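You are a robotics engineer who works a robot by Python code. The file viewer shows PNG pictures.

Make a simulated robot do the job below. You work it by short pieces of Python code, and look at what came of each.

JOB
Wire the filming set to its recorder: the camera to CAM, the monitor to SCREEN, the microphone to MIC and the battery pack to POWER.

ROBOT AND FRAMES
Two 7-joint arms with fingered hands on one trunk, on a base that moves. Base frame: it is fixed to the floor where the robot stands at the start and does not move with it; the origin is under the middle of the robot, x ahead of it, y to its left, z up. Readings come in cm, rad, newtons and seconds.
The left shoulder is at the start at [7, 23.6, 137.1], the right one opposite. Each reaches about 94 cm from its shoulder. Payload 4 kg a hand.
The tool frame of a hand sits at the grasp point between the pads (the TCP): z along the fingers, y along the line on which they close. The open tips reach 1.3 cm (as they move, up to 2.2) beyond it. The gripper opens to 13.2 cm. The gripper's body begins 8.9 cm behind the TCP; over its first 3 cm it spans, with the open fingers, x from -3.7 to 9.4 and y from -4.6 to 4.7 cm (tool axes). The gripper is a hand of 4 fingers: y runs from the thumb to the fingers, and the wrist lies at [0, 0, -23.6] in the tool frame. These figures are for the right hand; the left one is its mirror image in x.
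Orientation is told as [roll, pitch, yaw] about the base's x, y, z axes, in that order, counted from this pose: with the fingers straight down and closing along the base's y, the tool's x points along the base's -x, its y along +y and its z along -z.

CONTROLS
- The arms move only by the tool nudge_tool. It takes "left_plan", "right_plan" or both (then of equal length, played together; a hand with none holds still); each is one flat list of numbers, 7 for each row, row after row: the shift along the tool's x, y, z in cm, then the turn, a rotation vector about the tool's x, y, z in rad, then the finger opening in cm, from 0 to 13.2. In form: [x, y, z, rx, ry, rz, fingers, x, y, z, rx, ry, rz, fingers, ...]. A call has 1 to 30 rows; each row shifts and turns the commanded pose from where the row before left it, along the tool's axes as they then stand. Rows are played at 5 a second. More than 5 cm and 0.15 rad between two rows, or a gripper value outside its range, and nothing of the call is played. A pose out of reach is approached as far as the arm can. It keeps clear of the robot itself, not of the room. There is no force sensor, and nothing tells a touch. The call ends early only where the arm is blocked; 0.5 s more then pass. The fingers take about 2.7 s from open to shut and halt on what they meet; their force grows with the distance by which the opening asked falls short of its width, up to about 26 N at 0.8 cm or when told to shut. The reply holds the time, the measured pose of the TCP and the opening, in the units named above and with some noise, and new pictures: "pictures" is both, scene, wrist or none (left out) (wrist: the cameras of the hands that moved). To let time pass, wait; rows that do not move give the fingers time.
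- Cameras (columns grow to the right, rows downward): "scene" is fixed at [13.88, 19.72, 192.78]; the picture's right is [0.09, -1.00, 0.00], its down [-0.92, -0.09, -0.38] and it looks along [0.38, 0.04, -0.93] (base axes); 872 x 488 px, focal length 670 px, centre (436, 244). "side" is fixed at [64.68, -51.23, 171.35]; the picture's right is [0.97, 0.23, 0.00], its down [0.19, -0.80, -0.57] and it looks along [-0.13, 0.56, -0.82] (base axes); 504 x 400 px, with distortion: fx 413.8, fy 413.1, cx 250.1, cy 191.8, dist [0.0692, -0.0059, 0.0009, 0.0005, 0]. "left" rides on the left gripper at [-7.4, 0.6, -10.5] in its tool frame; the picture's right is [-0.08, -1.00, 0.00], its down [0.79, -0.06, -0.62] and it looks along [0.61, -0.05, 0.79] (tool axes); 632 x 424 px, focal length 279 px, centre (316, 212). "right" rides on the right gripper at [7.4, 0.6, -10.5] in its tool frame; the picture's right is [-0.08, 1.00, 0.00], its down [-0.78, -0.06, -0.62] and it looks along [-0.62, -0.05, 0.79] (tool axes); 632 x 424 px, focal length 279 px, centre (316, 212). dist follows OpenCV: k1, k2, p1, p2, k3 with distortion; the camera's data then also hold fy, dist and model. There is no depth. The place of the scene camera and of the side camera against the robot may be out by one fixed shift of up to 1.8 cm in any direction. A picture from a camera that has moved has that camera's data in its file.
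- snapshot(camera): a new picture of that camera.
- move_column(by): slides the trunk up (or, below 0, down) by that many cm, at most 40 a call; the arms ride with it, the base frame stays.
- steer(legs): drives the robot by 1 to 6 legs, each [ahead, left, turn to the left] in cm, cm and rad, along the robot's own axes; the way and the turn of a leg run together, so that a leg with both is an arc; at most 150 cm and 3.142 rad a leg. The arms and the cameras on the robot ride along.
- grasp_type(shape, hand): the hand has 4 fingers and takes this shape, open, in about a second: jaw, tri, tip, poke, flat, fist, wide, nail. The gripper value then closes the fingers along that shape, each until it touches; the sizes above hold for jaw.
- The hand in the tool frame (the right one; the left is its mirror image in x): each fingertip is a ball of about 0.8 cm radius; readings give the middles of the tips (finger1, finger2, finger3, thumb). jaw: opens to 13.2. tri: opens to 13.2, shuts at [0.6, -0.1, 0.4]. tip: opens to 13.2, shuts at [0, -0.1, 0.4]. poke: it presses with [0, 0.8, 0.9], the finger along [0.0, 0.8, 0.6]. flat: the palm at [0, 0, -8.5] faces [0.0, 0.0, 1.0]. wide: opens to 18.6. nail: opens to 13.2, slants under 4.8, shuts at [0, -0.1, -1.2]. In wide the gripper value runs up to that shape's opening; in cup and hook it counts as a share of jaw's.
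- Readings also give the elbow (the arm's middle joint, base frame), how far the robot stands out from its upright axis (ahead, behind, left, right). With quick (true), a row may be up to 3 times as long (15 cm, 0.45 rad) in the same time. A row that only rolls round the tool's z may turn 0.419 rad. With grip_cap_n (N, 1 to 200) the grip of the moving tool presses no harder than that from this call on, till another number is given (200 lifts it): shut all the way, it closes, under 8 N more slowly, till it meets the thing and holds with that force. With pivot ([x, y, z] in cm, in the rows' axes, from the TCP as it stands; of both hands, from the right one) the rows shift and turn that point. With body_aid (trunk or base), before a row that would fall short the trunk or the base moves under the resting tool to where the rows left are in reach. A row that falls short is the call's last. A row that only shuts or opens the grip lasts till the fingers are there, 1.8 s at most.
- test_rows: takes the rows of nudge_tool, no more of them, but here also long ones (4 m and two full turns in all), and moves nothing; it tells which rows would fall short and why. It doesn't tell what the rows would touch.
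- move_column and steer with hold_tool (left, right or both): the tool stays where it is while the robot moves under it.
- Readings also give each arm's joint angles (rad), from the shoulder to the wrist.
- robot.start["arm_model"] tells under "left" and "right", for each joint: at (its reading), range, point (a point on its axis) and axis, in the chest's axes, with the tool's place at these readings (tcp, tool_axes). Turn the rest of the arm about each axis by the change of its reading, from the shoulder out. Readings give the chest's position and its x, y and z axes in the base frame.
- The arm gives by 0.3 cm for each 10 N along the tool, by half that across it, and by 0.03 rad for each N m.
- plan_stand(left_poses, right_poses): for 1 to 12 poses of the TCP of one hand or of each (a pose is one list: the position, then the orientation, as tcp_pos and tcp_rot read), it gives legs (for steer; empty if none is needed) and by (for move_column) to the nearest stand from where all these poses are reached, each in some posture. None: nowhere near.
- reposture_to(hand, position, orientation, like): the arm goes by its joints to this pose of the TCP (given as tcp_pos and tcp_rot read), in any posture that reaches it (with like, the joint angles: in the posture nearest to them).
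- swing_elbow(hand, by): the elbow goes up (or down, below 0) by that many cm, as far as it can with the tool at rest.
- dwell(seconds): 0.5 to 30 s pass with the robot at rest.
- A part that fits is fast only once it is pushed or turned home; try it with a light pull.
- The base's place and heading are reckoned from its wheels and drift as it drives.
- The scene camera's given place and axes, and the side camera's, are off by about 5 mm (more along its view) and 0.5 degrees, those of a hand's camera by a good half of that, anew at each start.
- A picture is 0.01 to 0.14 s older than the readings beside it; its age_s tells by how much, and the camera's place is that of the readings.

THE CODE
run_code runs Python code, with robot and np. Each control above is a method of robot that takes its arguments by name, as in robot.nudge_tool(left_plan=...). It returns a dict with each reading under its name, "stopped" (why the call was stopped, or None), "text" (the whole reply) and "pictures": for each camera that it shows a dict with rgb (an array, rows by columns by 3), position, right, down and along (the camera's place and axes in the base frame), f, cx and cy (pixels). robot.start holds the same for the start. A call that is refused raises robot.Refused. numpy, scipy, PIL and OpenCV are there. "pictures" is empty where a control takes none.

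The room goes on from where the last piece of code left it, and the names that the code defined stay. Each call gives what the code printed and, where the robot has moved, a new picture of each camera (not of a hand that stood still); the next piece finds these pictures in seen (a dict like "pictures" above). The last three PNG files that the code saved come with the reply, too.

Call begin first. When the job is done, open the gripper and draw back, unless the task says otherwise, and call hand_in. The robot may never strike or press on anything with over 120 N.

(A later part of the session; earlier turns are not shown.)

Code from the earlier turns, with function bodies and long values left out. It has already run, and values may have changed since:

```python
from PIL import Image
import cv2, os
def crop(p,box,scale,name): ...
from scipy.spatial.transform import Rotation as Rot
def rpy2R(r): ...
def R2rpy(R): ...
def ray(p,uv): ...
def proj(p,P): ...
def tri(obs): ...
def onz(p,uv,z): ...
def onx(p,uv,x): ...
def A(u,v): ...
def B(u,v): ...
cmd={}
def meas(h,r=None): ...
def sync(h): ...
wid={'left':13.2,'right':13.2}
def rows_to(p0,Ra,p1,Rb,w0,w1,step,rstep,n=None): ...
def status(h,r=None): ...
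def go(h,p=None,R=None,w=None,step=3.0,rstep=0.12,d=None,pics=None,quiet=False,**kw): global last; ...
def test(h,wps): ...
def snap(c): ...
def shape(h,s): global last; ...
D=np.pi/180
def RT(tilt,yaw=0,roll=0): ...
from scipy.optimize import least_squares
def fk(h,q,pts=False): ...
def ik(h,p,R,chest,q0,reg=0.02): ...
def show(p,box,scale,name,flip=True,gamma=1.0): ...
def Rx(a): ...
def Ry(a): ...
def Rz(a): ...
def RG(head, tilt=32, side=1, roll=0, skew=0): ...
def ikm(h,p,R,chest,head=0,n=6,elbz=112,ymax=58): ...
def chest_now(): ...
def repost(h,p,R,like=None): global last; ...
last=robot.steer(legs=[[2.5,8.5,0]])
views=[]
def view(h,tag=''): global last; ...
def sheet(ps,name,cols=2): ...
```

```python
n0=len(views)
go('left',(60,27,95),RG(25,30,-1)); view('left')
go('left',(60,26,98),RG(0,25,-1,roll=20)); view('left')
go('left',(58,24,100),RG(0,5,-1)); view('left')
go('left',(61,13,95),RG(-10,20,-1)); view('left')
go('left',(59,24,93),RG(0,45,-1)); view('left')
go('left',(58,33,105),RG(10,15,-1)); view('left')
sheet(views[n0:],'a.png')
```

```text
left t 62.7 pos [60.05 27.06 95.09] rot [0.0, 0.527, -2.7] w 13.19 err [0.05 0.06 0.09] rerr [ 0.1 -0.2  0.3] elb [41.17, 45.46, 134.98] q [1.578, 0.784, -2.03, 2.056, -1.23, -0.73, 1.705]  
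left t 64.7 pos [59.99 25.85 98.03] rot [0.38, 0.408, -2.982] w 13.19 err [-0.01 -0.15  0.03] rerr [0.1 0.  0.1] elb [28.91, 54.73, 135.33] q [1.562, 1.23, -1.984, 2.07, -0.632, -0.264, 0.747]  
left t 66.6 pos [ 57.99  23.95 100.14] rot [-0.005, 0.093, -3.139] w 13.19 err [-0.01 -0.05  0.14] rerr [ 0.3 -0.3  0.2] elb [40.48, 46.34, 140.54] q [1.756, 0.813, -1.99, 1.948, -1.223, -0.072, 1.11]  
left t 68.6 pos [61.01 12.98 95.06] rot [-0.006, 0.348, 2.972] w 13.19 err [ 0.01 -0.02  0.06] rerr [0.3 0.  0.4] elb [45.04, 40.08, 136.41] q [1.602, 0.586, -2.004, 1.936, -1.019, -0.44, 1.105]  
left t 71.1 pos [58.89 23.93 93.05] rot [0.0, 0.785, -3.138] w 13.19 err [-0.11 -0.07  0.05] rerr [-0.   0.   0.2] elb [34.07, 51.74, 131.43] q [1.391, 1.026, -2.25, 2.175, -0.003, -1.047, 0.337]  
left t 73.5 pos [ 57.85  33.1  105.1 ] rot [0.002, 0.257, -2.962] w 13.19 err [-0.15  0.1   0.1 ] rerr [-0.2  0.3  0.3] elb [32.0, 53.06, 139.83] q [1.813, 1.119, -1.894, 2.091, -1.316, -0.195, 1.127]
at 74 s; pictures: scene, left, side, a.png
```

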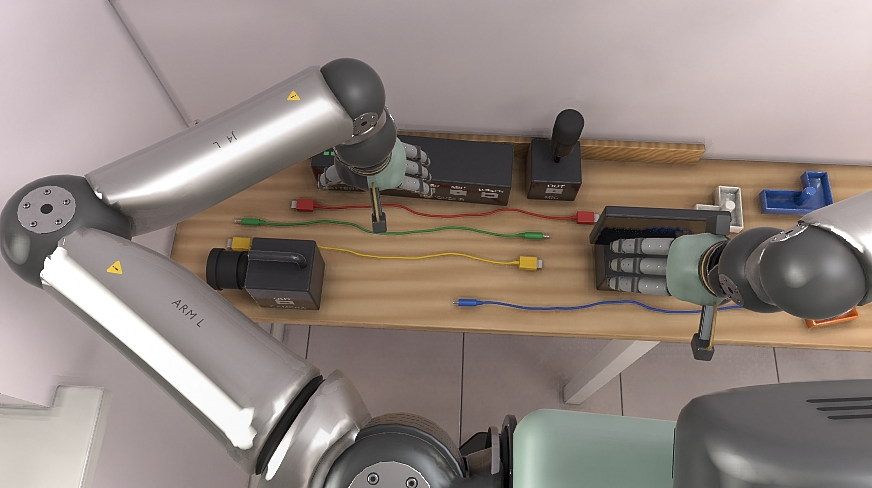

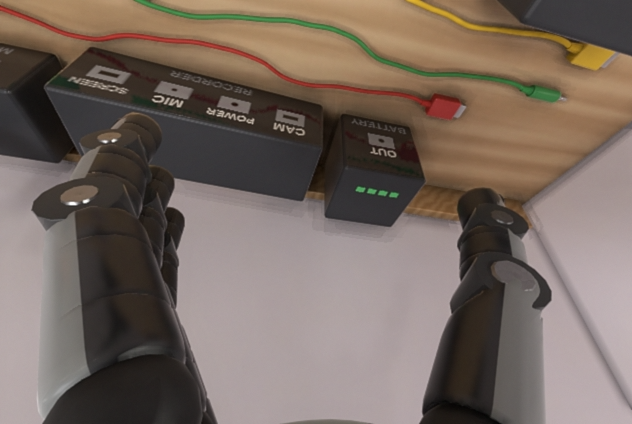

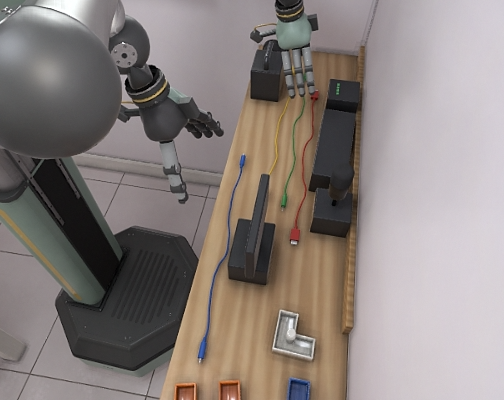

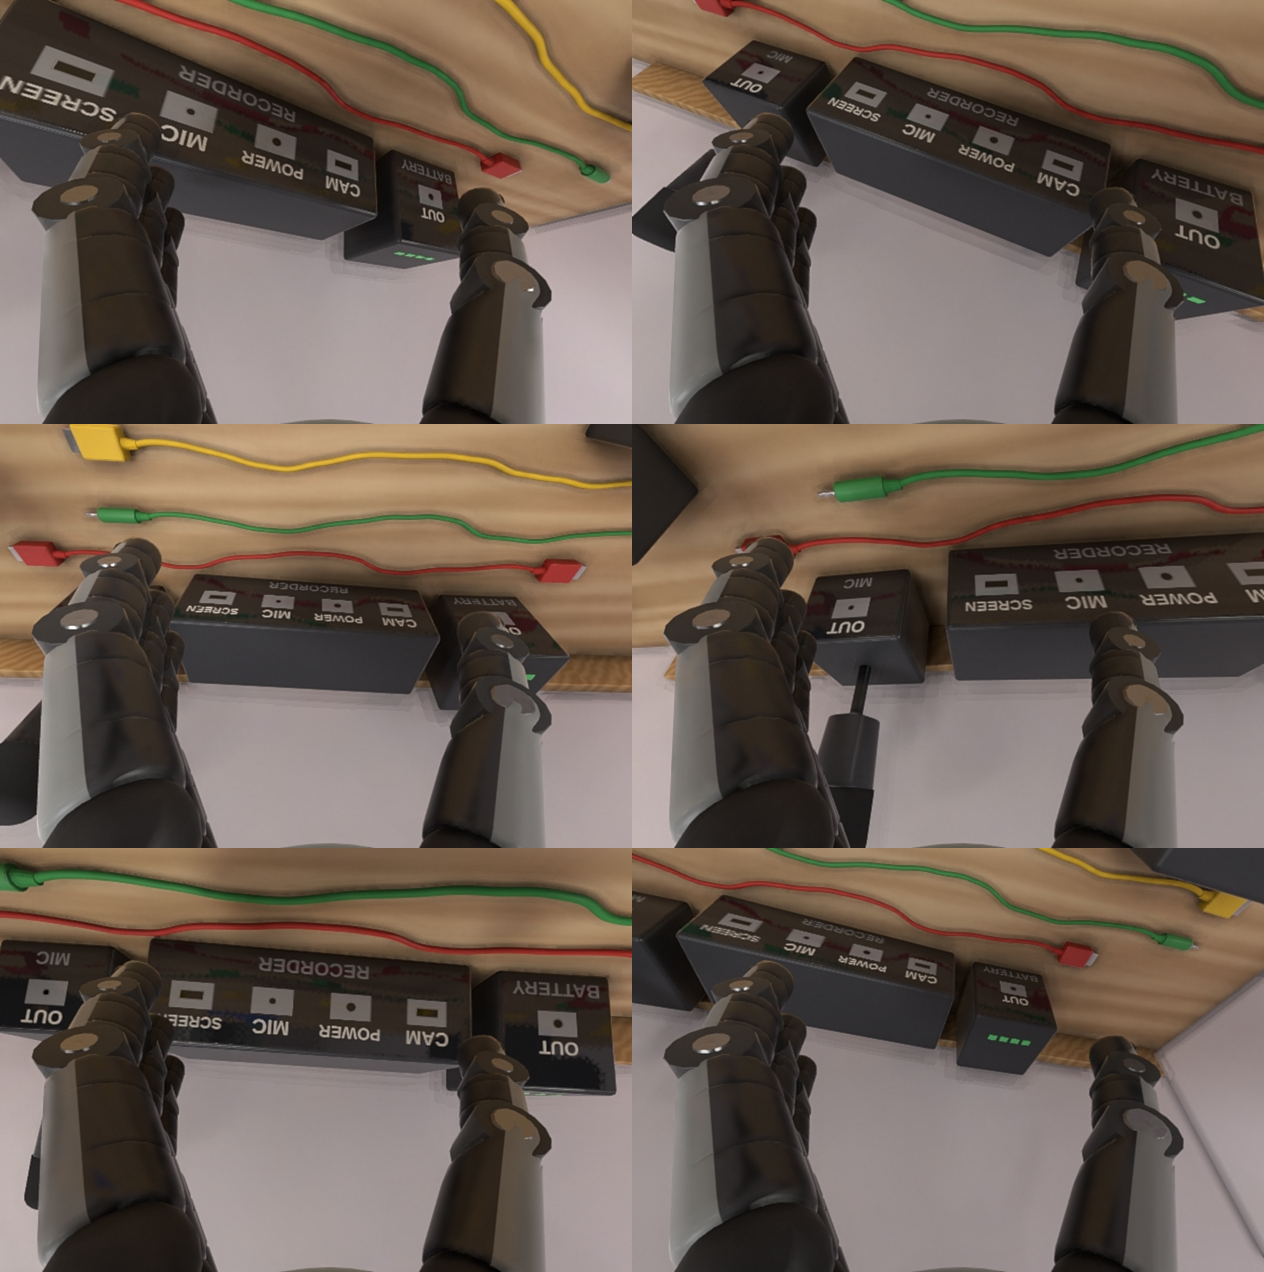

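```python
from scipy.ndimage import map_coordinates, gaussian_filter
CAL={'left':np.zeros(6),'right':np.zeros(6)}
def cam(p,cal=None):
    """corrected camera: position, R (cols right, down, along), f"""
    R=np.stack([p['right'],p['down'],p['along']],1)
    u,_,vt=np.linalg.svd(R);R=u@vt
    c=CAL.get(p.get('hand'),np.zeros(6)) if cal is None else cal
    return np.array(p['position'])+R@c[:3],R@Rot.from_rotvec(c[3:6]).as_matrix()
PP0=0.5
def pj(p,P,cal=None,C=None):
    o,R=C or cam(p,cal);c=(np.atleast_2d(P)-o)@R
    return c[:,:2]/c[:,2:]*p['f']+[p['cx']-PP0,p['cy']-PP0]
def ry(p,uv):
    o,R=cam(p);d=R@np.array([(uv[0]-p['cx']+PP0)/p['f'],(uv[1]-p['cy']+PP0)/p['f'],1]);return o,d/np.linalg.norm(d)
def tr(obs):
    A=np.zeros((3,3));b=np.zeros(3)
    for p,uv in obs:
        o,d=ry(p,uv);M=np.eye(3)-np.outer(d,d);A+=M;b+=M@o
    X=np.linalg.solve(A,b)
    return X,np.array([pj(p,X)[0]-uv for p,uv in obs])
def oz(p,uv,z):
    o,d=ry(p,uv);return o+d*(z-o[2])/d[2]
V=views
man={'SCR':[(0,(181,146)),(2,(262,183)),(3,(314,188)),(4,(72,71)),(5,(233,94)),(7,(363,160)),(8,(190,147))],
'MIC':[(0,(235,150)),(1,(189,177)),(2,(343,189)),(3,(393,175)),(4,(190,111)),(5,(296,117)),(7,(447,156)),(8,(272,152))],
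'POW':[(0,(288,155)),(1,(273,183)),(2,(423,195)),(3,(491,157)),(4,(276,142)),(5,(361,141)),(7,(534,152)),(8,(350,159))],
'CAM':[(0,(340,159)),(1,(355,190)),(4,(342,164)),(5,(426,165)),(8,(427,164))],
'bat':[(0,(431,166)),(4,(430,196)),(5,(565,215)),(8,(557,175)),(9,(381,141))],
'mic':[(3,(205,219)),(5,(131,73)),(7,(218,183)),(8,(46,144))]}
port={}
for n,ob in man.items():
    X,r=tr([(V[i],uv) for i,uv in ob]);port[n]=X;print(n,X,r.ravel())
def res(x):
    return np.concatenate([(pj(V[i],x[6+3*k:9+3*k],x[:6])[0]-uv) for k,(n,ob) in enumerate(man.items()) for i,uv in ob]+[x[:3]/0.3,x[3:6]/0.005])
s=least_squares(res,np.r_[np.zeros(6),np.concatenate(list(port.values()))]);print(s.x[:3],s.x[3:6]/D,s.x[6:].reshape(-1,3),np.std(s.fun))
CAL['left']=s.x[:6].copy()
for k,n in enumerate(man): port[n]=s.x[6+3*k:9+3*k]
```

```text
SCR [65.1  15.54 89.08] [ 0.12 -0.34 -0.74  0.55 -2.08 -1.23  4.97  2.37 -1.57  0.03 -0.87 -0.27  2.24  0.73]
MIC [65.02 21.01 89.12] [ 0.12 -0.6   3.81  1.98  0.16  0.14 -1.65 -2.5   1.46  1.48 -2.35 -1.15 -1.64 -0.66  0.42  1.79]
POW [65.05 26.45 89.16] [ 0.26 -1.2   3.34  2.3  -0.71  0.17 -2.14 -0.99  0.86  0.62 -1.79 -1.12 -1.17 -0.17  0.35  1.13]
CAM [65.25 31.87 89.03] [-0.08 -1.02  1.25  0.13 -0.45  0.94  1.48 -0.23 -2.49  0.64]
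bat [65.24 41.78 89.14] [ 1.15 -0.56  0.54  0.31 -2.2  -0.91 -1.05  0.51  0.11  0.18]
mic [67.2   4.37 88.9 ] [ 0.27 -1.65 -3.19 -0.12  0.12  0.2   3.12  0.07]
[ 0.01 -0.26  0.46] [ 0.31 -0.13 -0.21] [[65.11 15.52 88.76]
 [65.08 20.94 88.75]
 [65.12 26.33 88.76]
 [65.19 31.66 88.73]
 [65.33 41.53 88.7 ]
 [67.18  4.46 88.61]] 0.8690670527128193
at 74 s; pictures: none, as the robot has not moved
```

```python
PW,PH=2.9,2.0
pyaw={n:0. for n in port}
def plate_pts(X,yaw,w=None,h=None):
    w=w or PW;h=h or PH
    t=np.array([-np.sin(yaw),np.cos(yaw),0]);z=np.array([0,0,1.])
    return np.array([X+t*w/2+z*h/2,X-t*w/2+z*h/2,X-t*w/2-z*h/2,X+t*w/2-z*h/2])
def gray(p):
    if 'g' not in p: p['g']=gaussian_filter(p['rgb'].astype(float).min(2),0.5)
    return p['g']
def refine_quad(p,Q,rad=3.0,it=3):
    g=gray(p);Q=Q.copy();ok=True
    for k in range(it):
        L=[];ok=True;c=Q.mean(0)
        for i in range(4):
            a,b=Q[i],Q[(i+1)%4];t=(b-a)/np.linalg.norm(b-a);n=np.array([t[1],-t[0]])
            if n@(a-c)<0:n=-n
            ss=np.linspace(0.15,0.85,15);r=rad if k==0 else 1.8;ds=np.arange(-r,r+.01,0.1);pts=[];st=[]
            for s_ in ss:
                P=a+(b-a)*s_+ds[:,None]*n
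                if P.min()<1 or P[:,0].max()>g.shape[1]-2 or P[:,1].max()>g.shape[0]-2: continue
                v=map_coordinates(g,[P[:,1],P[:,0]],order=3,prefilter=False)
                dv=-np.gradient(v);j=np.argmax(dv);w=np.clip(dv-0.4*dv[j],0,None)*(abs(ds-ds[j])<1.5)
                if dv[j]>1.0: pts.append(a+(b-a)*s_+n*(w@ds/w.sum()))
            if len(pts)<12: return None
            pts=np.array(pts);m=pts.mean(0);u,sv,vt=np.linalg.svd(pts-m);nn=vt[1]
            if sv[1]/np.sqrt(len(pts))>0.3: ok=False
            L.append(np.r_[nn,-nn@m])
        Q=np.array([(lambda x:x[:2]/x[2])(np.cross(L[i-1],L[i])) for i in range(4)])
    return Q if ok else None
def find_plate(p,n,srch=6,X=None,yaw=None):
    X=port[n] if X is None else X;yaw=pyaw[n] if yaw is None else yaw
    o,R=cam(p)
    if (X-o)@R[:,2]<3: return None
    Q=pj(p,plate_pts(X,yaw));g=gray(p)
    if Q.min()<3 or Q[:,0].max()>628 or Q[:,1].max()>420: return None
    # coarse shift
    c=Q.mean(0);ss=np.linspace(.1,.9,9)[:,None];I=[];O=[]
    for i in range(4):
        a,b=Q[i],Q[(i+1)%4];t=(b-a)/np.linalg.norm(b-a);nn=np.array([t[1],-t[0]])
        if nn@(a-c)<0:nn=-nn
        I.append(a+(b-a)*ss-1.2*nn);O.append(a+(b-a)*ss+1.2*nn)
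    I=np.vstack(I);O=np.vstack(O);best=(-1e9,None)
    for dx in np.arange(-srch,srch+.1,1):
        for dy in np.arange(-srch,srch+.1,1):
            v=(map_coordinates(g,[I[:,1]+dy,I[:,0]+dx],order=1)-map_coordinates(g,[O[:,1]+dy,O[:,0]+dx],order=1)).mean()
            if v>best[0]:best=(v,np.array([dx,dy]))
    if best[0]<25: return None
    Q2=refine_quad(p,Q+best[1],2.2)
    if Q2 is None or np.abs(Q2-Q-best[1]).max()>4: return None
    return Q2
def detect(p,names=None,srch=6):
    p['pl']={}
    for n in names or port:
        Q=find_plate(p,n,srch)
        if Q is not None: p['pl'][n]=Q
    return list(p['pl'])
for i,p in enumerate(views): print(i,detect(p))
def BA(vs,names,hands=('left',),sp=0.03,sr=0.001,extra=False,verbose=True):
    global PW,PH
    nh=len(hands);nn=len(names)
    def unpack(x):
        return {h:x[6*i:6*i+6] for i,h in enumerate(hands)},x[6*nh:6*nh+4*nn].reshape(nn,4),x[6*nh+4*nn:6*nh+4*nn+4],x[6*nh+4*nn+4:].reshape(-1,6)
    def f(x):
        cal,P,e,dv=unpack(x);r=[]
        for p,d in zip(vs,dv):
            o,R=cam(p,cal.get(p['hand']));C=(o+d[:3],Rot.from_rotvec(d[3:]).as_matrix()@R)
            for n,Q in p['pl'].items():
                if n not in names: continue
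                k=names.index(n);uv=pj(p,plate_pts(P[k,:3],P[k,3],e[0],e[1]),C=C)
                if extra:
                    c0=np.array([p['cx'],p['cy']]);xx=(uv-c0)/p['f'];uv=c0+(uv-c0)*(1+e[2]+e[3]*(xx**2).sum(1,keepdims=True))
                r.append((uv-Q).ravel()/0.2)
        n1=sum(len(a) for a in r)
        r+=[(dv[:,:3]/sp).ravel(),(dv[:,3:]/sr).ravel(),e[2:]/0.1]+[np.r_[c[:3]/0.3,c[3:]/0.005] for c in cal.values()]
        f.n1=n1
        return np.concatenate(r)
    x0=np.r_[np.concatenate([CAL[h] for h in hands]),np.concatenate([np.r_[port[n],pyaw[n]] for n in names]),PW,PH,0,0,np.zeros(6*len(vs))]
    s=least_squares(f,x0,loss='soft_l1',f_scale=2,x_scale='jac')
    cal,P,e,dv=unpack(s.x)
    print('rms px',np.std(s.fun[:f.n1])*0.2,'cost',s.cost,'plate',np.round(e,4))
    for h in cal: print(h,cal[h][:3],cal[h][3:]/D)
    for n,q in zip(names,P): print(n,q[:3],'yaw %.2f'%(q[3]/D))
    if verbose: print(np.c_[dv[:,:3],dv[:,3:]/D])
    return cal,P,e,dv
names=list(port)
o1=BA(views,names);o2=BA(views,names,extra=True)
```

```text
0 ['SCR', 'MIC', 'POW', 'CAM', 'bat']
1 ['POW', 'CAM']
2 ['SCR', 'MIC', 'POW']
3 ['SCR', 'MIC', 'POW', 'mic']
4 ['SCR', 'MIC', 'POW', 'CAM', 'bat']
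5 ['SCR', 'MIC', 'POW', 'CAM', 'bat', 'mic']
6 ['SCR', 'MIC', 'POW', 'CAM']
7 ['SCR', 'MIC', 'POW', 'mic']
8 ['SCR', 'MIC', 'POW', 'CAM', 'bat', 'mic']
9 ['SCR', 'MIC', 'POW', 'CAM', 'bat']
rms px 0.09674942628947791 cost 60.19253727269307 plate [ 2.84  1.87 -0.    0.  ]
left [-0.13 -0.14  0.34] [ 0.06  0.06 -0.2 ]
SCR [65.17 15.49 88.92] yaw 0.01
MIC [65.17 20.91 88.92] yaw -0.16
POW [65.17 26.32 88.92] yaw -0.13
CAM [65.16 31.74 88.93] yaw -0.12
bat [65.3  41.53 88.94] yaw 2.66
mic [67.11  4.46 88.9 ] yaw 2.39
[[-0.03 -0.01 -0.01  0.02  0.04 -0.04]
 [ 0.02  0.13  0.04  0.03 -0.05  0.06]
 [ 0.02  0.    0.01  0.   -0.02  0.01]
 [-0.01 -0.01 -0.07  0.05  0.07  0.  ]
 [-0.03 -0.02 -0.01 -0.02  0.03  0.02]
 [-0.04 -0.03  0.02 -0.02  0.01 -0.05]
 [ 0.04 -0.01 -0.02 -0.03 -0.05  0.02]
 [-0.   -0.    0.03  0.01 -0.03  0.02]
 [ 0.01  0.03 -0.   -0.01  0.01 -0.02]
 [ 0.03 -0.01  0.   -0.02 -0.07 -0.01]]
rms px 0.09647231139308637 cost 59.782635097472166 plate [ 2.85  1.87  0.   -0.  ]
left [-0.13 -0.14  0.32] [ 0.06  0.06 -0.2 ]
SCR [65.16 15.48 88.91] yaw -0.01
MIC [65.16 20.91 88.92] yaw -0.16
POW [65.16 26.32 88.92] yaw -0.12
CAM [65.16 31.73 88.93] yaw -0.12
bat [65.29 41.53 88.93] yaw 2.69
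mic [67.1   4.45 88.89] yaw 2.35
[[-0.03 -0.01 -0.01  0.02  0.05 -0.04]
 [ 0.02  0.13  0.04  0.03 -0.05  0.06]
 [ 0.02 -0.    0.01  0.01 -0.02  0.01]
 [-0.01 -0.01 -0.07  0.05  0.07 -0.01]
 [-0.03 -0.02 -0.01 -0.02  0.03  0.04]
 [-0.04 -0.03  0.02 -0.03  0.01 -0.06]
 [ 0.04 -0.   -0.02 -0.03 -0.05  0.02]
 [-0.   -0.    0.03  0.01 -0.03  0.01]
 [ 0.01  0.03 -0.   -0.01  0.   -0.02]
 [ 0.03 -0.01  0.   -0.02 -0.07 -0.  ]]
at 74 s; pictures: none, as the robot has not moved
```

```python
def accept(o,names):
    global PW,PH
    cal,P,e,dv=o
    for h in cal: CAL[h]=cal[h].copy()
    for n,q in zip(names,P): port[n]=q[:3].copy();pyaw[n]=q[3]
    PW,PH=e[:2]
accept(o1,names)
test('left',[((44,33,108),RG(0,20,-1)),((37,40,102),RG(10,20,-1)),((36,45,94),RG(5,25,-1))])
n0=len(views)
go('left',(44,33,107),RG(0,20,-1))
go('left',(37,40,102),RG(10,15,-1)); view('left')
```

```text
4 left hand would fall short: row 2, 3, 4 (row 2: joint 4 at its end (1 is at the shoulder); short by 3.5 cm and 0.052 rad; another posture of the arm reaches the last pose; with body_aid the robot looks for a place from which the rows are in reach)
left fingertips at the last pose, as now bent (base frame): [[34.7, 37.3, 92.7], [36.8, 37.5, 93.6], [38.8, 37.7, 94.6], [35.4, 52.5, 93.8]]
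left t 75.3 pos [ 47.32  32.9  106.68] rot [-0.001, 0.327, -3.098] w 13.19 err [ 3.32 -0.1  -0.32] rerr [0.  1.3 2.5] elb [23.38, 56.91, 137.96] q [1.841, 1.398, -1.843, 2.515, -1.398, -0.279, 1.138]  
left t 79.1 pos [ 45.59  34.67 105.48] rot [0.007, 0.302, -3.056] w 13.19 err [ 8.59 -5.33  3.48] rerr [-0.1 -2.3 -5.2] elb [20.72, 57.54, 135.74] q [1.37, 1.482, -1.372, 2.52, -1.445, -0.284, 1.101]
at 80 s; pictures: scene, left, side
```

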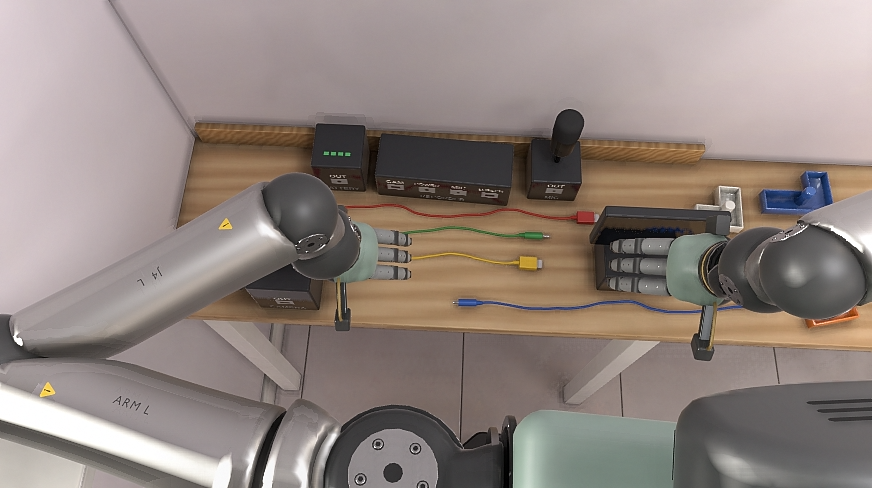

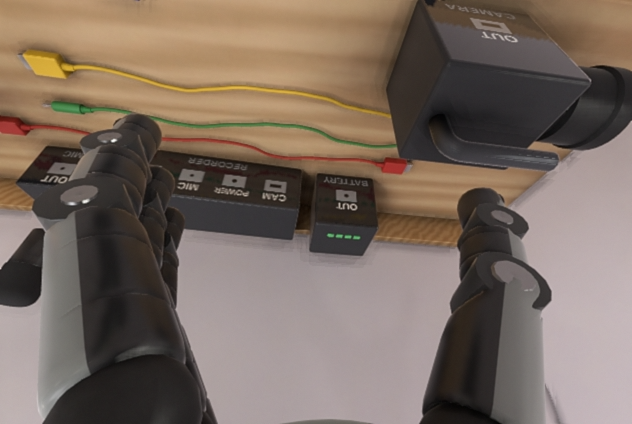

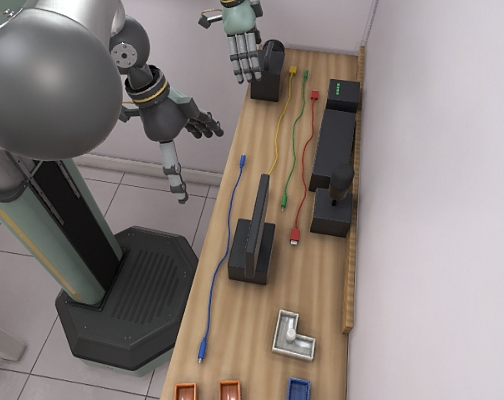

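```python
def go(h,p=None,R=None,w=None,step=3.0,rstep=0.12,d=None,pics=None,quiet=False,check=True,**kw):
    global last
    p0,Ra=cmd[h]
    p1=p0.copy() if p is None else np.array(p,float)
    if d is not None: p1=p1+np.array(d,float)
    Rb=Ra if R is None else R
    w1=wid[h] if w is None else w
    rows=rows_to(p0,Ra,p1,Rb,wid[h],w1,step,rstep)
    if check and (np.linalg.norm(p1-p0)>1 or not np.allclose(Ra,Rb,atol=0.02)):
        rr=rows if len(rows)<=30 else rows_to(p0,Ra,p1,Rb,wid[h],w1,step,rstep,30)
        t=robot.test_rows(**{h+'_plan':[float(x) for r in rr for x in r]})['text']
        if not t.startswith('every row is in reach'): raise RuntimeError(t)
    for i in range(0,len(rows),30):
        a={h+'_plan':[float(x) for r in rows[i:i+30] for x in r]}
        if pics and i+30>=len(rows): a['pictures']=pics
        last=robot.nudge_tool(**a,**kw)
        head=last['text'].split('time_s')[0].strip()
        if head: print('NOTE',head)
        if last['stopped']:
            sync(h); wid[h]=w1; status(h); raise RuntimeError('stopped: '+str(last['stopped']))
    cmd[h]=(p1,Rb);wid[h]=w1
    if not quiet: status(h)
    if np.linalg.norm(meas(h)[0]-p1)>1.0: print(last['text']); raise RuntimeError('far from commanded')
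    return True
sync('left');sync('right')
go('left',d=(6,0,2))
go('right',d=(3,0,0))
print(last['text'])
```

```text
left t 80.9 pos [ 51.47  34.72 107.52] rot [0.006, 0.307, -3.056] w 13.19 err [-0.17  0.04  0.  ] rerr [ 0.1 -0.2  0. ] elb [25.62, 56.34, 136.33] q [1.538, 1.353, -1.477, 2.339, -1.468, -0.23, 1.056]  
right t 82.2 pos [ 47.62  -6.99 113.95] rot [0.0, -0.347, 0.004] w 13.16 err [ 0.05  0.1  -0.09] rerr [ 0.1 -0.1  0.2] elb [44.37, -32.86, 152.53] q [2.08, 0.346, -1.756, 2.429, -1.372, 0.0, 2.068]  
time_s: 82.2
left_tcp_pos: [51.51, 34.71, 107.48]
left_tcp_rot: [0.005, 0.304, -3.055]
left_width: 13.19
left_shape: jaw
left_fingertips: [[-2.36, 7.4, 0.42], [0.01, 7.32, 0.49], [2.34, 7.42, 0.48], [0.05, -7.62, 0.37]]
left_joint angles: [1.538, 1.353, -1.477, 2.339, -1.468, -0.229, 1.056]
left_elbow: [24.94, 56.42, 136.06]
right_tcp_pos: [47.62, -6.99, 113.95]
right_tcp_rot: [0.0, -0.347, 0.004]
right_width: 13.16
right_shape: jaw
right_fingertips: [[2.34, 7.46, 0.45], [0.0, 7.37, 0.43], [-2.32, 7.39, 0.59], [-0.03, -7.64, 0.28]]
right_joint angles: [2.08, 0.346, -1.756, 2.429, -1.372, 0.0, 2.068]
right_elbow: [44.37, -32.86, 152.53]
right joints allow a turn about the tool's z of: [0.873, -5.061]
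trunk travel left (down, up): [-84.5, 9.5]
robot x, y, heading: [7.63, -0.31, 0.0]
stands out: [47.9, 28.8, 64.0, 39.8]
chest position: [8.03, -0.22, 136.45]
chest axes: [[1.0, -0.0001, -0.0029], [0.0001, 1.0, -0.0012], [0.0029, 0.0012, 1.0]]
at 82 s; pictures: scene, right, left, side
```

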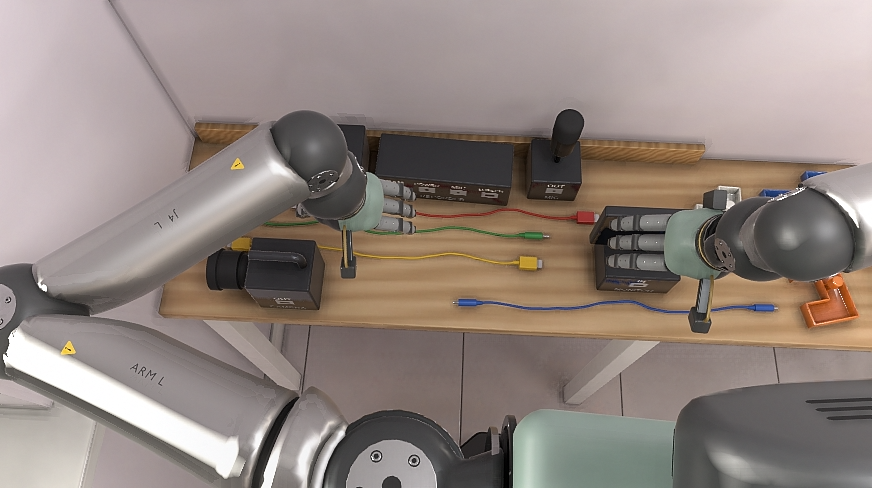

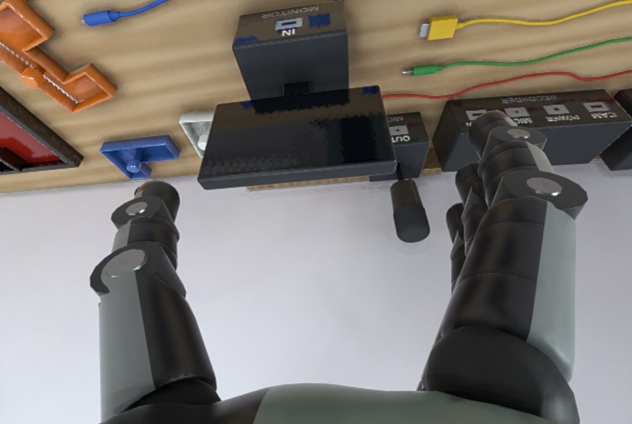

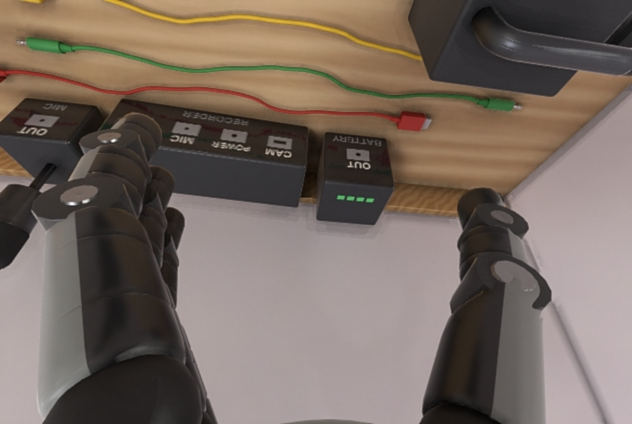

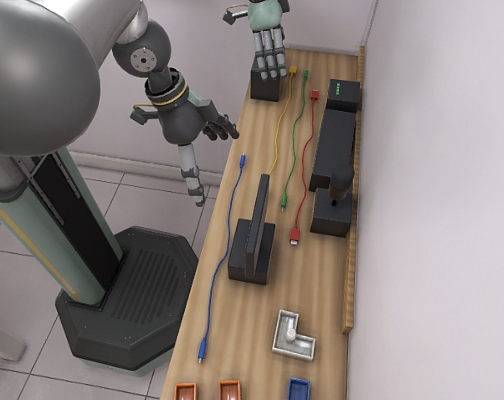

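```python
go('left',(57,45,112),RG(0,15,-1)); view('left')
n0=len(views)
go('right',(48,10,112),RG(0,20))
go('right',(54,14,102),RG(0,20)); view('right')
go('right',(60,19,93),RG(0,32)); view('right')
go('right',(60,21,94),RG(25,28)); view('right')
go('right',(60,17,96),RG(-15,25)); view('right')
go('right',(60,19,98),RG(15,25,roll=20)); view('right')
go('right',(57,16,101),RG(5,5)); view('right')
sheet(views[n0:],'a.png')
for p in views[n0-2:]: print(detect(p))
```

```text
left t 83.6 pos [ 56.8   44.95 111.9 ] rot [-0.005, 0.264, -3.142] w 13.19 err [-0.2  -0.05 -0.1 ] rerr [ 0.3 -0.1  0.1] elb [23.42, 56.92, 138.77] q [1.738, 1.407, -1.599, 1.957, -1.463, -0.068, 0.548]  
right t 85.8 pos [ 47.87  10.16 111.83] rot [-0.001, -0.35, 0.003] w 13.16 err [-0.13  0.16 -0.17] rerr [-0.1 -0.1  0.2] elb [43.37, -14.22, 154.72] q [2.133, -0.194, -1.857, 1.979, -1.19, 0.063, 2.154]  
right t 87.9 pos [ 54.03  14.04 101.95] rot [-0.001, -0.35, 0.003] w 13.16 err [ 0.03  0.04 -0.05] rerr [-0.1 -0.1  0.2] elb [45.59, -10.68, 145.35] q [1.855, -0.309, -2.019, 1.627, -1.145, -0.087, 1.929]  
right t 89.8 pos [59.96 19.   92.85] rot [-0.002, -0.56, -0.004] w 13.16 err [-0.04  0.   -0.15] rerr [-0.1 -0.1 -0.3] elb [44.51, -7.49, 131.04] q [1.382, -0.412, -1.967, 1.134, -1.215, -0.588, 1.58]  
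right t 91.6 pos [60.15 21.04 94.  ] rot [-0.005, -0.49, 0.443] w 13.16 err [0.15 0.04 0.  ] rerr [-0.2 -0.2  0.2] elb [46.79, -11.92, 132.41] q [1.435, -0.265, -1.93, 1.281, -0.995, -0.476, 1.061]  
right t 93.8 pos [60.05 17.1  95.85] rot [0.005, -0.44, -0.267] w 13.16 err [ 0.05  0.1  -0.15] rerr [ 0.2 -0.3 -0.2] elb [44.35, -7.57, 130.28] q [1.342, -0.401, -1.723, 1.011, -1.454, -0.585, 1.698]  
right t 95.9 pos [60.06 19.01 97.96] rot [0.381, -0.41, 0.101] w 13.16 err [ 0.06  0.01 -0.04] rerr [-0.  -0.1 -0.2] elb [48.41, -22.2, 130.48] q [1.372, 0.035, -1.731, 1.534, -0.888, -0.478, 1.145]  
right t 98.0 pos [ 57.02  16.09 100.89] rot [0.002, -0.088, 0.086] w 13.16 err [ 0.02  0.09 -0.11] rerr [ 0.1 -0.  -0.1] elb [47.26, -11.57, 136.7] q [1.564, -0.271, -1.745, 1.169, -1.386, -0.028, 1.361]  
['MIC', 'POW', 'CAM', 'bat']
['SCR', 'MIC', 'POW', 'CAM', 'bat']
['SCR', 'MIC', 'POW', 'bat', 'mic']
['SCR', 'MIC', 'POW']
['SCR', 'MIC', 'POW', 'CAM']
['SCR', 'MIC', 'CAM', 'mic']
['SCR', 'MIC', 'POW', 'CAM', 'bat', 'mic']
['SCR', 'MIC', 'POW', 'mic']
at 98 s; pictures: scene, right, left, side, a.png
```

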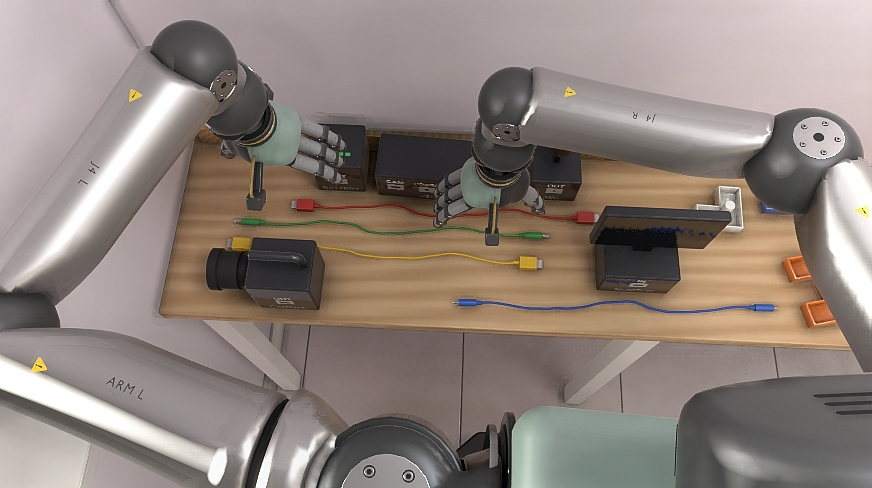

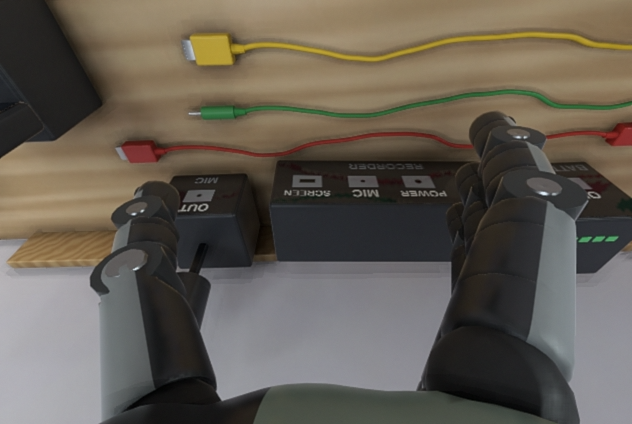

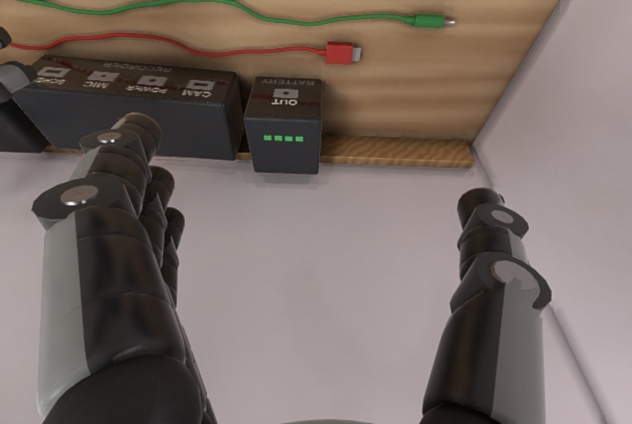

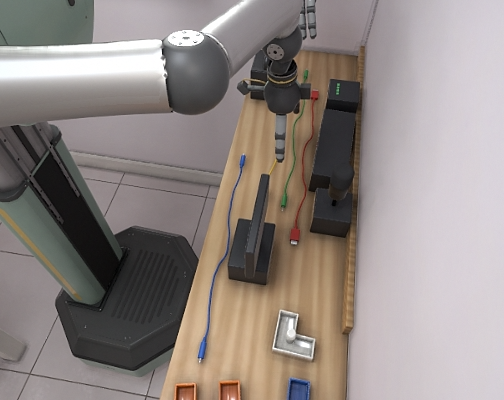

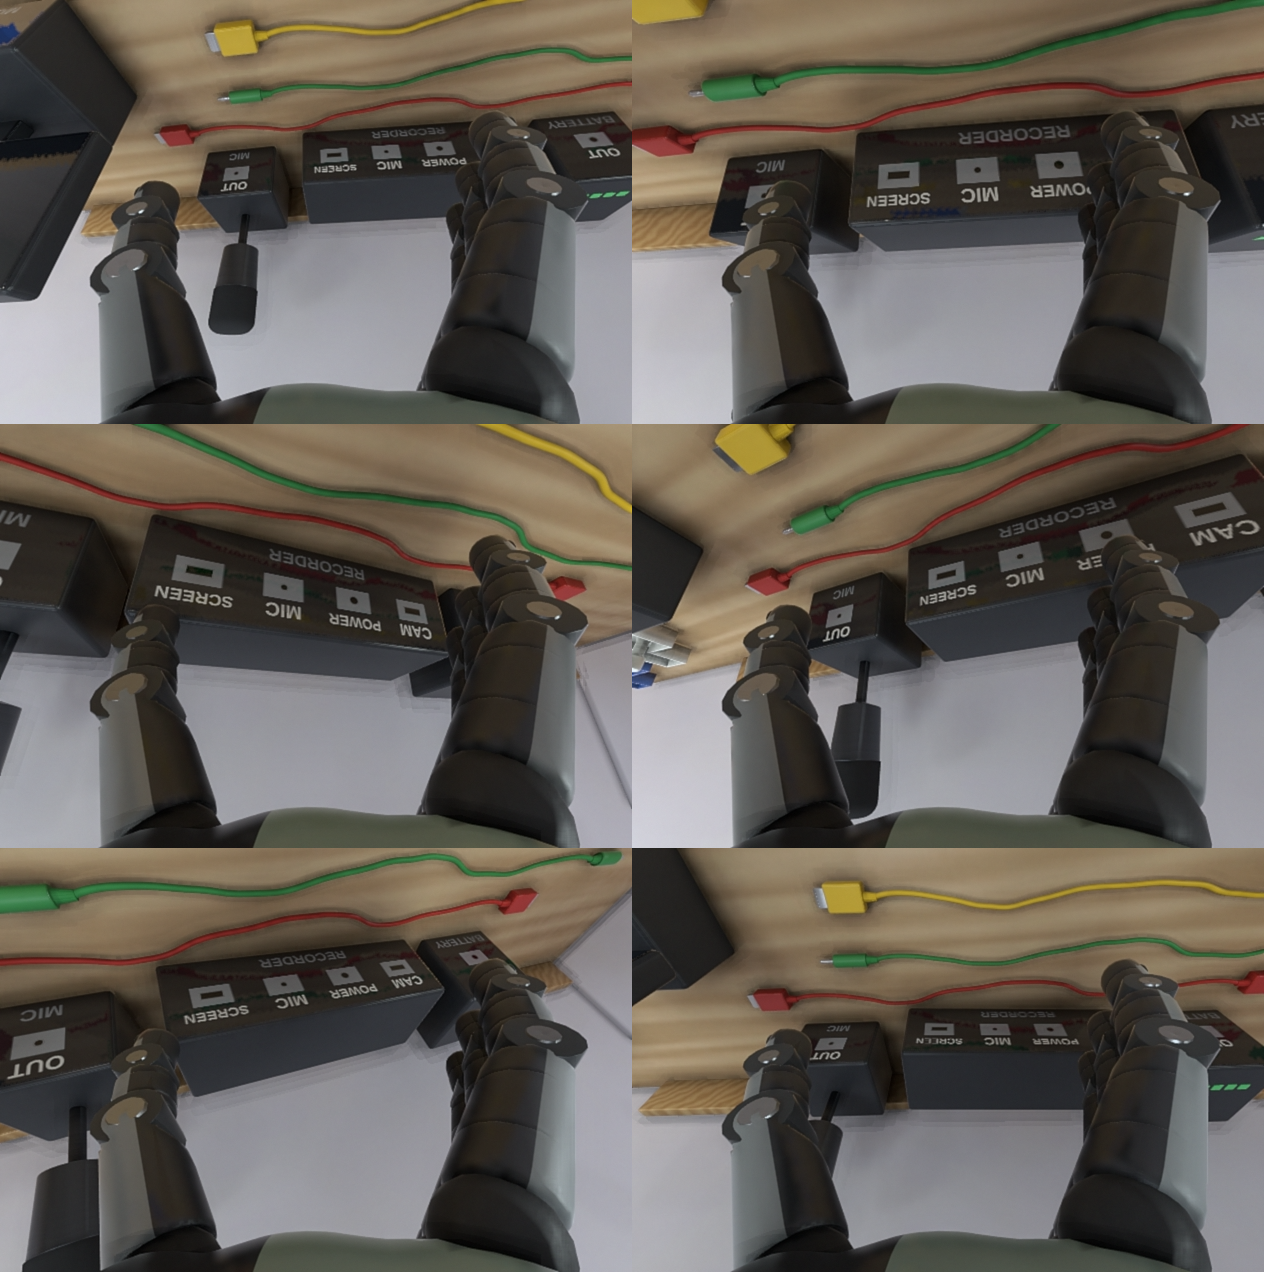

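```python
o=BA(views,names,hands=('left','right'));accept(o,names)
def grid(p,box,scale,gamma=0.85,pts=None,polys=None,step=10):
    x0,y0,x1,y1=[int(v) for v in box]
    im=np.array(Image.fromarray(p['rgb']).crop((x0,y0,x1,y1)).resize(((x1-x0)*scale,(y1-y0)*scale),Image.BICUBIC))
    im=(255*(im/255.)**gamma).astype(np.uint8).copy()
    T=lambda uv:tuple(int(round(v*16)) for v in ((uv[0]-x0+.5)*scale-.5,(uv[1]-y0+.5)*scale-.5))
    if step:
        for x in range(-(-x0//step)*step,x1,step):
            X=int((x-x0+.5)*scale);cv2.line(im,(X,0),(X,8),(255,255,255),1);cv2.putText(im,str(x),(X-12,20),0,0.4,(255,255,255),1)
        for y in range(-(-y0//step)*step,y1,step):
            Y=int((y-y0+.5)*scale);cv2.line(im,(0,Y),(8,Y),(255,255,255),1);cv2.putText(im,str(y),(10,Y+4),0,0.4,(255,255,255),1)
    for Q,c in polys or []:
        cv2.polylines(im,[np.array([T(q) for q in Q],np.int32)],True,c,1,cv2.LINE_AA,4)
    for q,c in pts or []:
        cv2.circle(im,T(q),32,c,-1,cv2.LINE_AA,4)
    return im
def mosaic(ims,name,cols=2):
    H=max(i.shape[0] for i in ims);W=max(i.shape[1] for i in ims)
    ims=[np.pad(i,((0,H-i.shape[0]),(0,W-i.shape[1]),(0,0))) for i in ims]
    while len(ims)%cols: ims.append(np.zeros_like(ims[0]))
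    Image.fromarray(np.vstack([np.hstack(ims[i:i+cols]) for i in range(0,len(ims),cols)])).save(name)
print(len(views))
mosaic([grid(views[17],(170,20,260,80),8),grid(views[6],(55,0,145,60),8),grid(views[3],(65,25,155,95),8),grid(views[7],(180,40,280,95),7),grid(views[17],(175,90,265,135),8),grid(views[17],(105,130,195,175),8)],'a.png')
```

```text
rms px 0.1270281127904194 cost 158.11709167133765 plate [ 2.84  1.87  0.   -0.  ]
left [-0.12 -0.15  0.44] [ 0.14  0.1  -0.17]
right [-0.03  0.07  0.05] [-0.02 -0.1  -0.18]
SCR [65.25 15.51 88.84] yaw -0.13
MIC [65.25 20.93 88.85] yaw -0.13
POW [65.25 26.34 88.86] yaw -0.11
CAM [65.24 31.75 88.87] yaw -0.10
bat [65.37 41.54 88.88] yaw 2.74
mic [67.18  4.5  88.82] yaw 2.55
[[-0.02 -0.01 -0.    0.01  0.01 -0.05]
 [ 0.01  0.13  0.04  0.03 -0.05  0.06]
 [ 0.01 -0.    0.01  0.01 -0.01  0.01]
 [-0.01  0.02 -0.07  0.05  0.07  0.03]
 [-0.02 -0.05 -0.01 -0.    0.03 -0.01]
 [-0.04 -0.02  0.02 -0.02  0.   -0.03]
 [ 0.07 -0.01 -0.   -0.04 -0.1   0.02]
 [ 0.01  0.    0.02  0.03 -0.04  0.04]
 [ 0.    0.03 -0.02 -0.01  0.03 -0.02]
 [ 0.05 -0.02  0.01 -0.03 -0.12 -0.02]
 [-0.01  0.01 -0.03  0.02  0.06  0.  ]
 [-0.01 -0.   -0.01 -0.02  0.04 -0.  ]
 [-0.01 -0.02  0.06 -0.03 -0.06 -0.05]
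 [ 0.04 -0.06  0.   -0.03 -0.02 -0.06]
 [-0.    0.02 -0.08 -0.03  0.06  0.02]
 [-0.01 -0.05  0.08 -0.04 -0.03 -0.01]
 [-0.05  0.03 -0.    0.01  0.03  0.04]
 [-0.    0.08 -0.03  0.11  0.03  0.04]]
18
at 98 s; pictures: a.png
```

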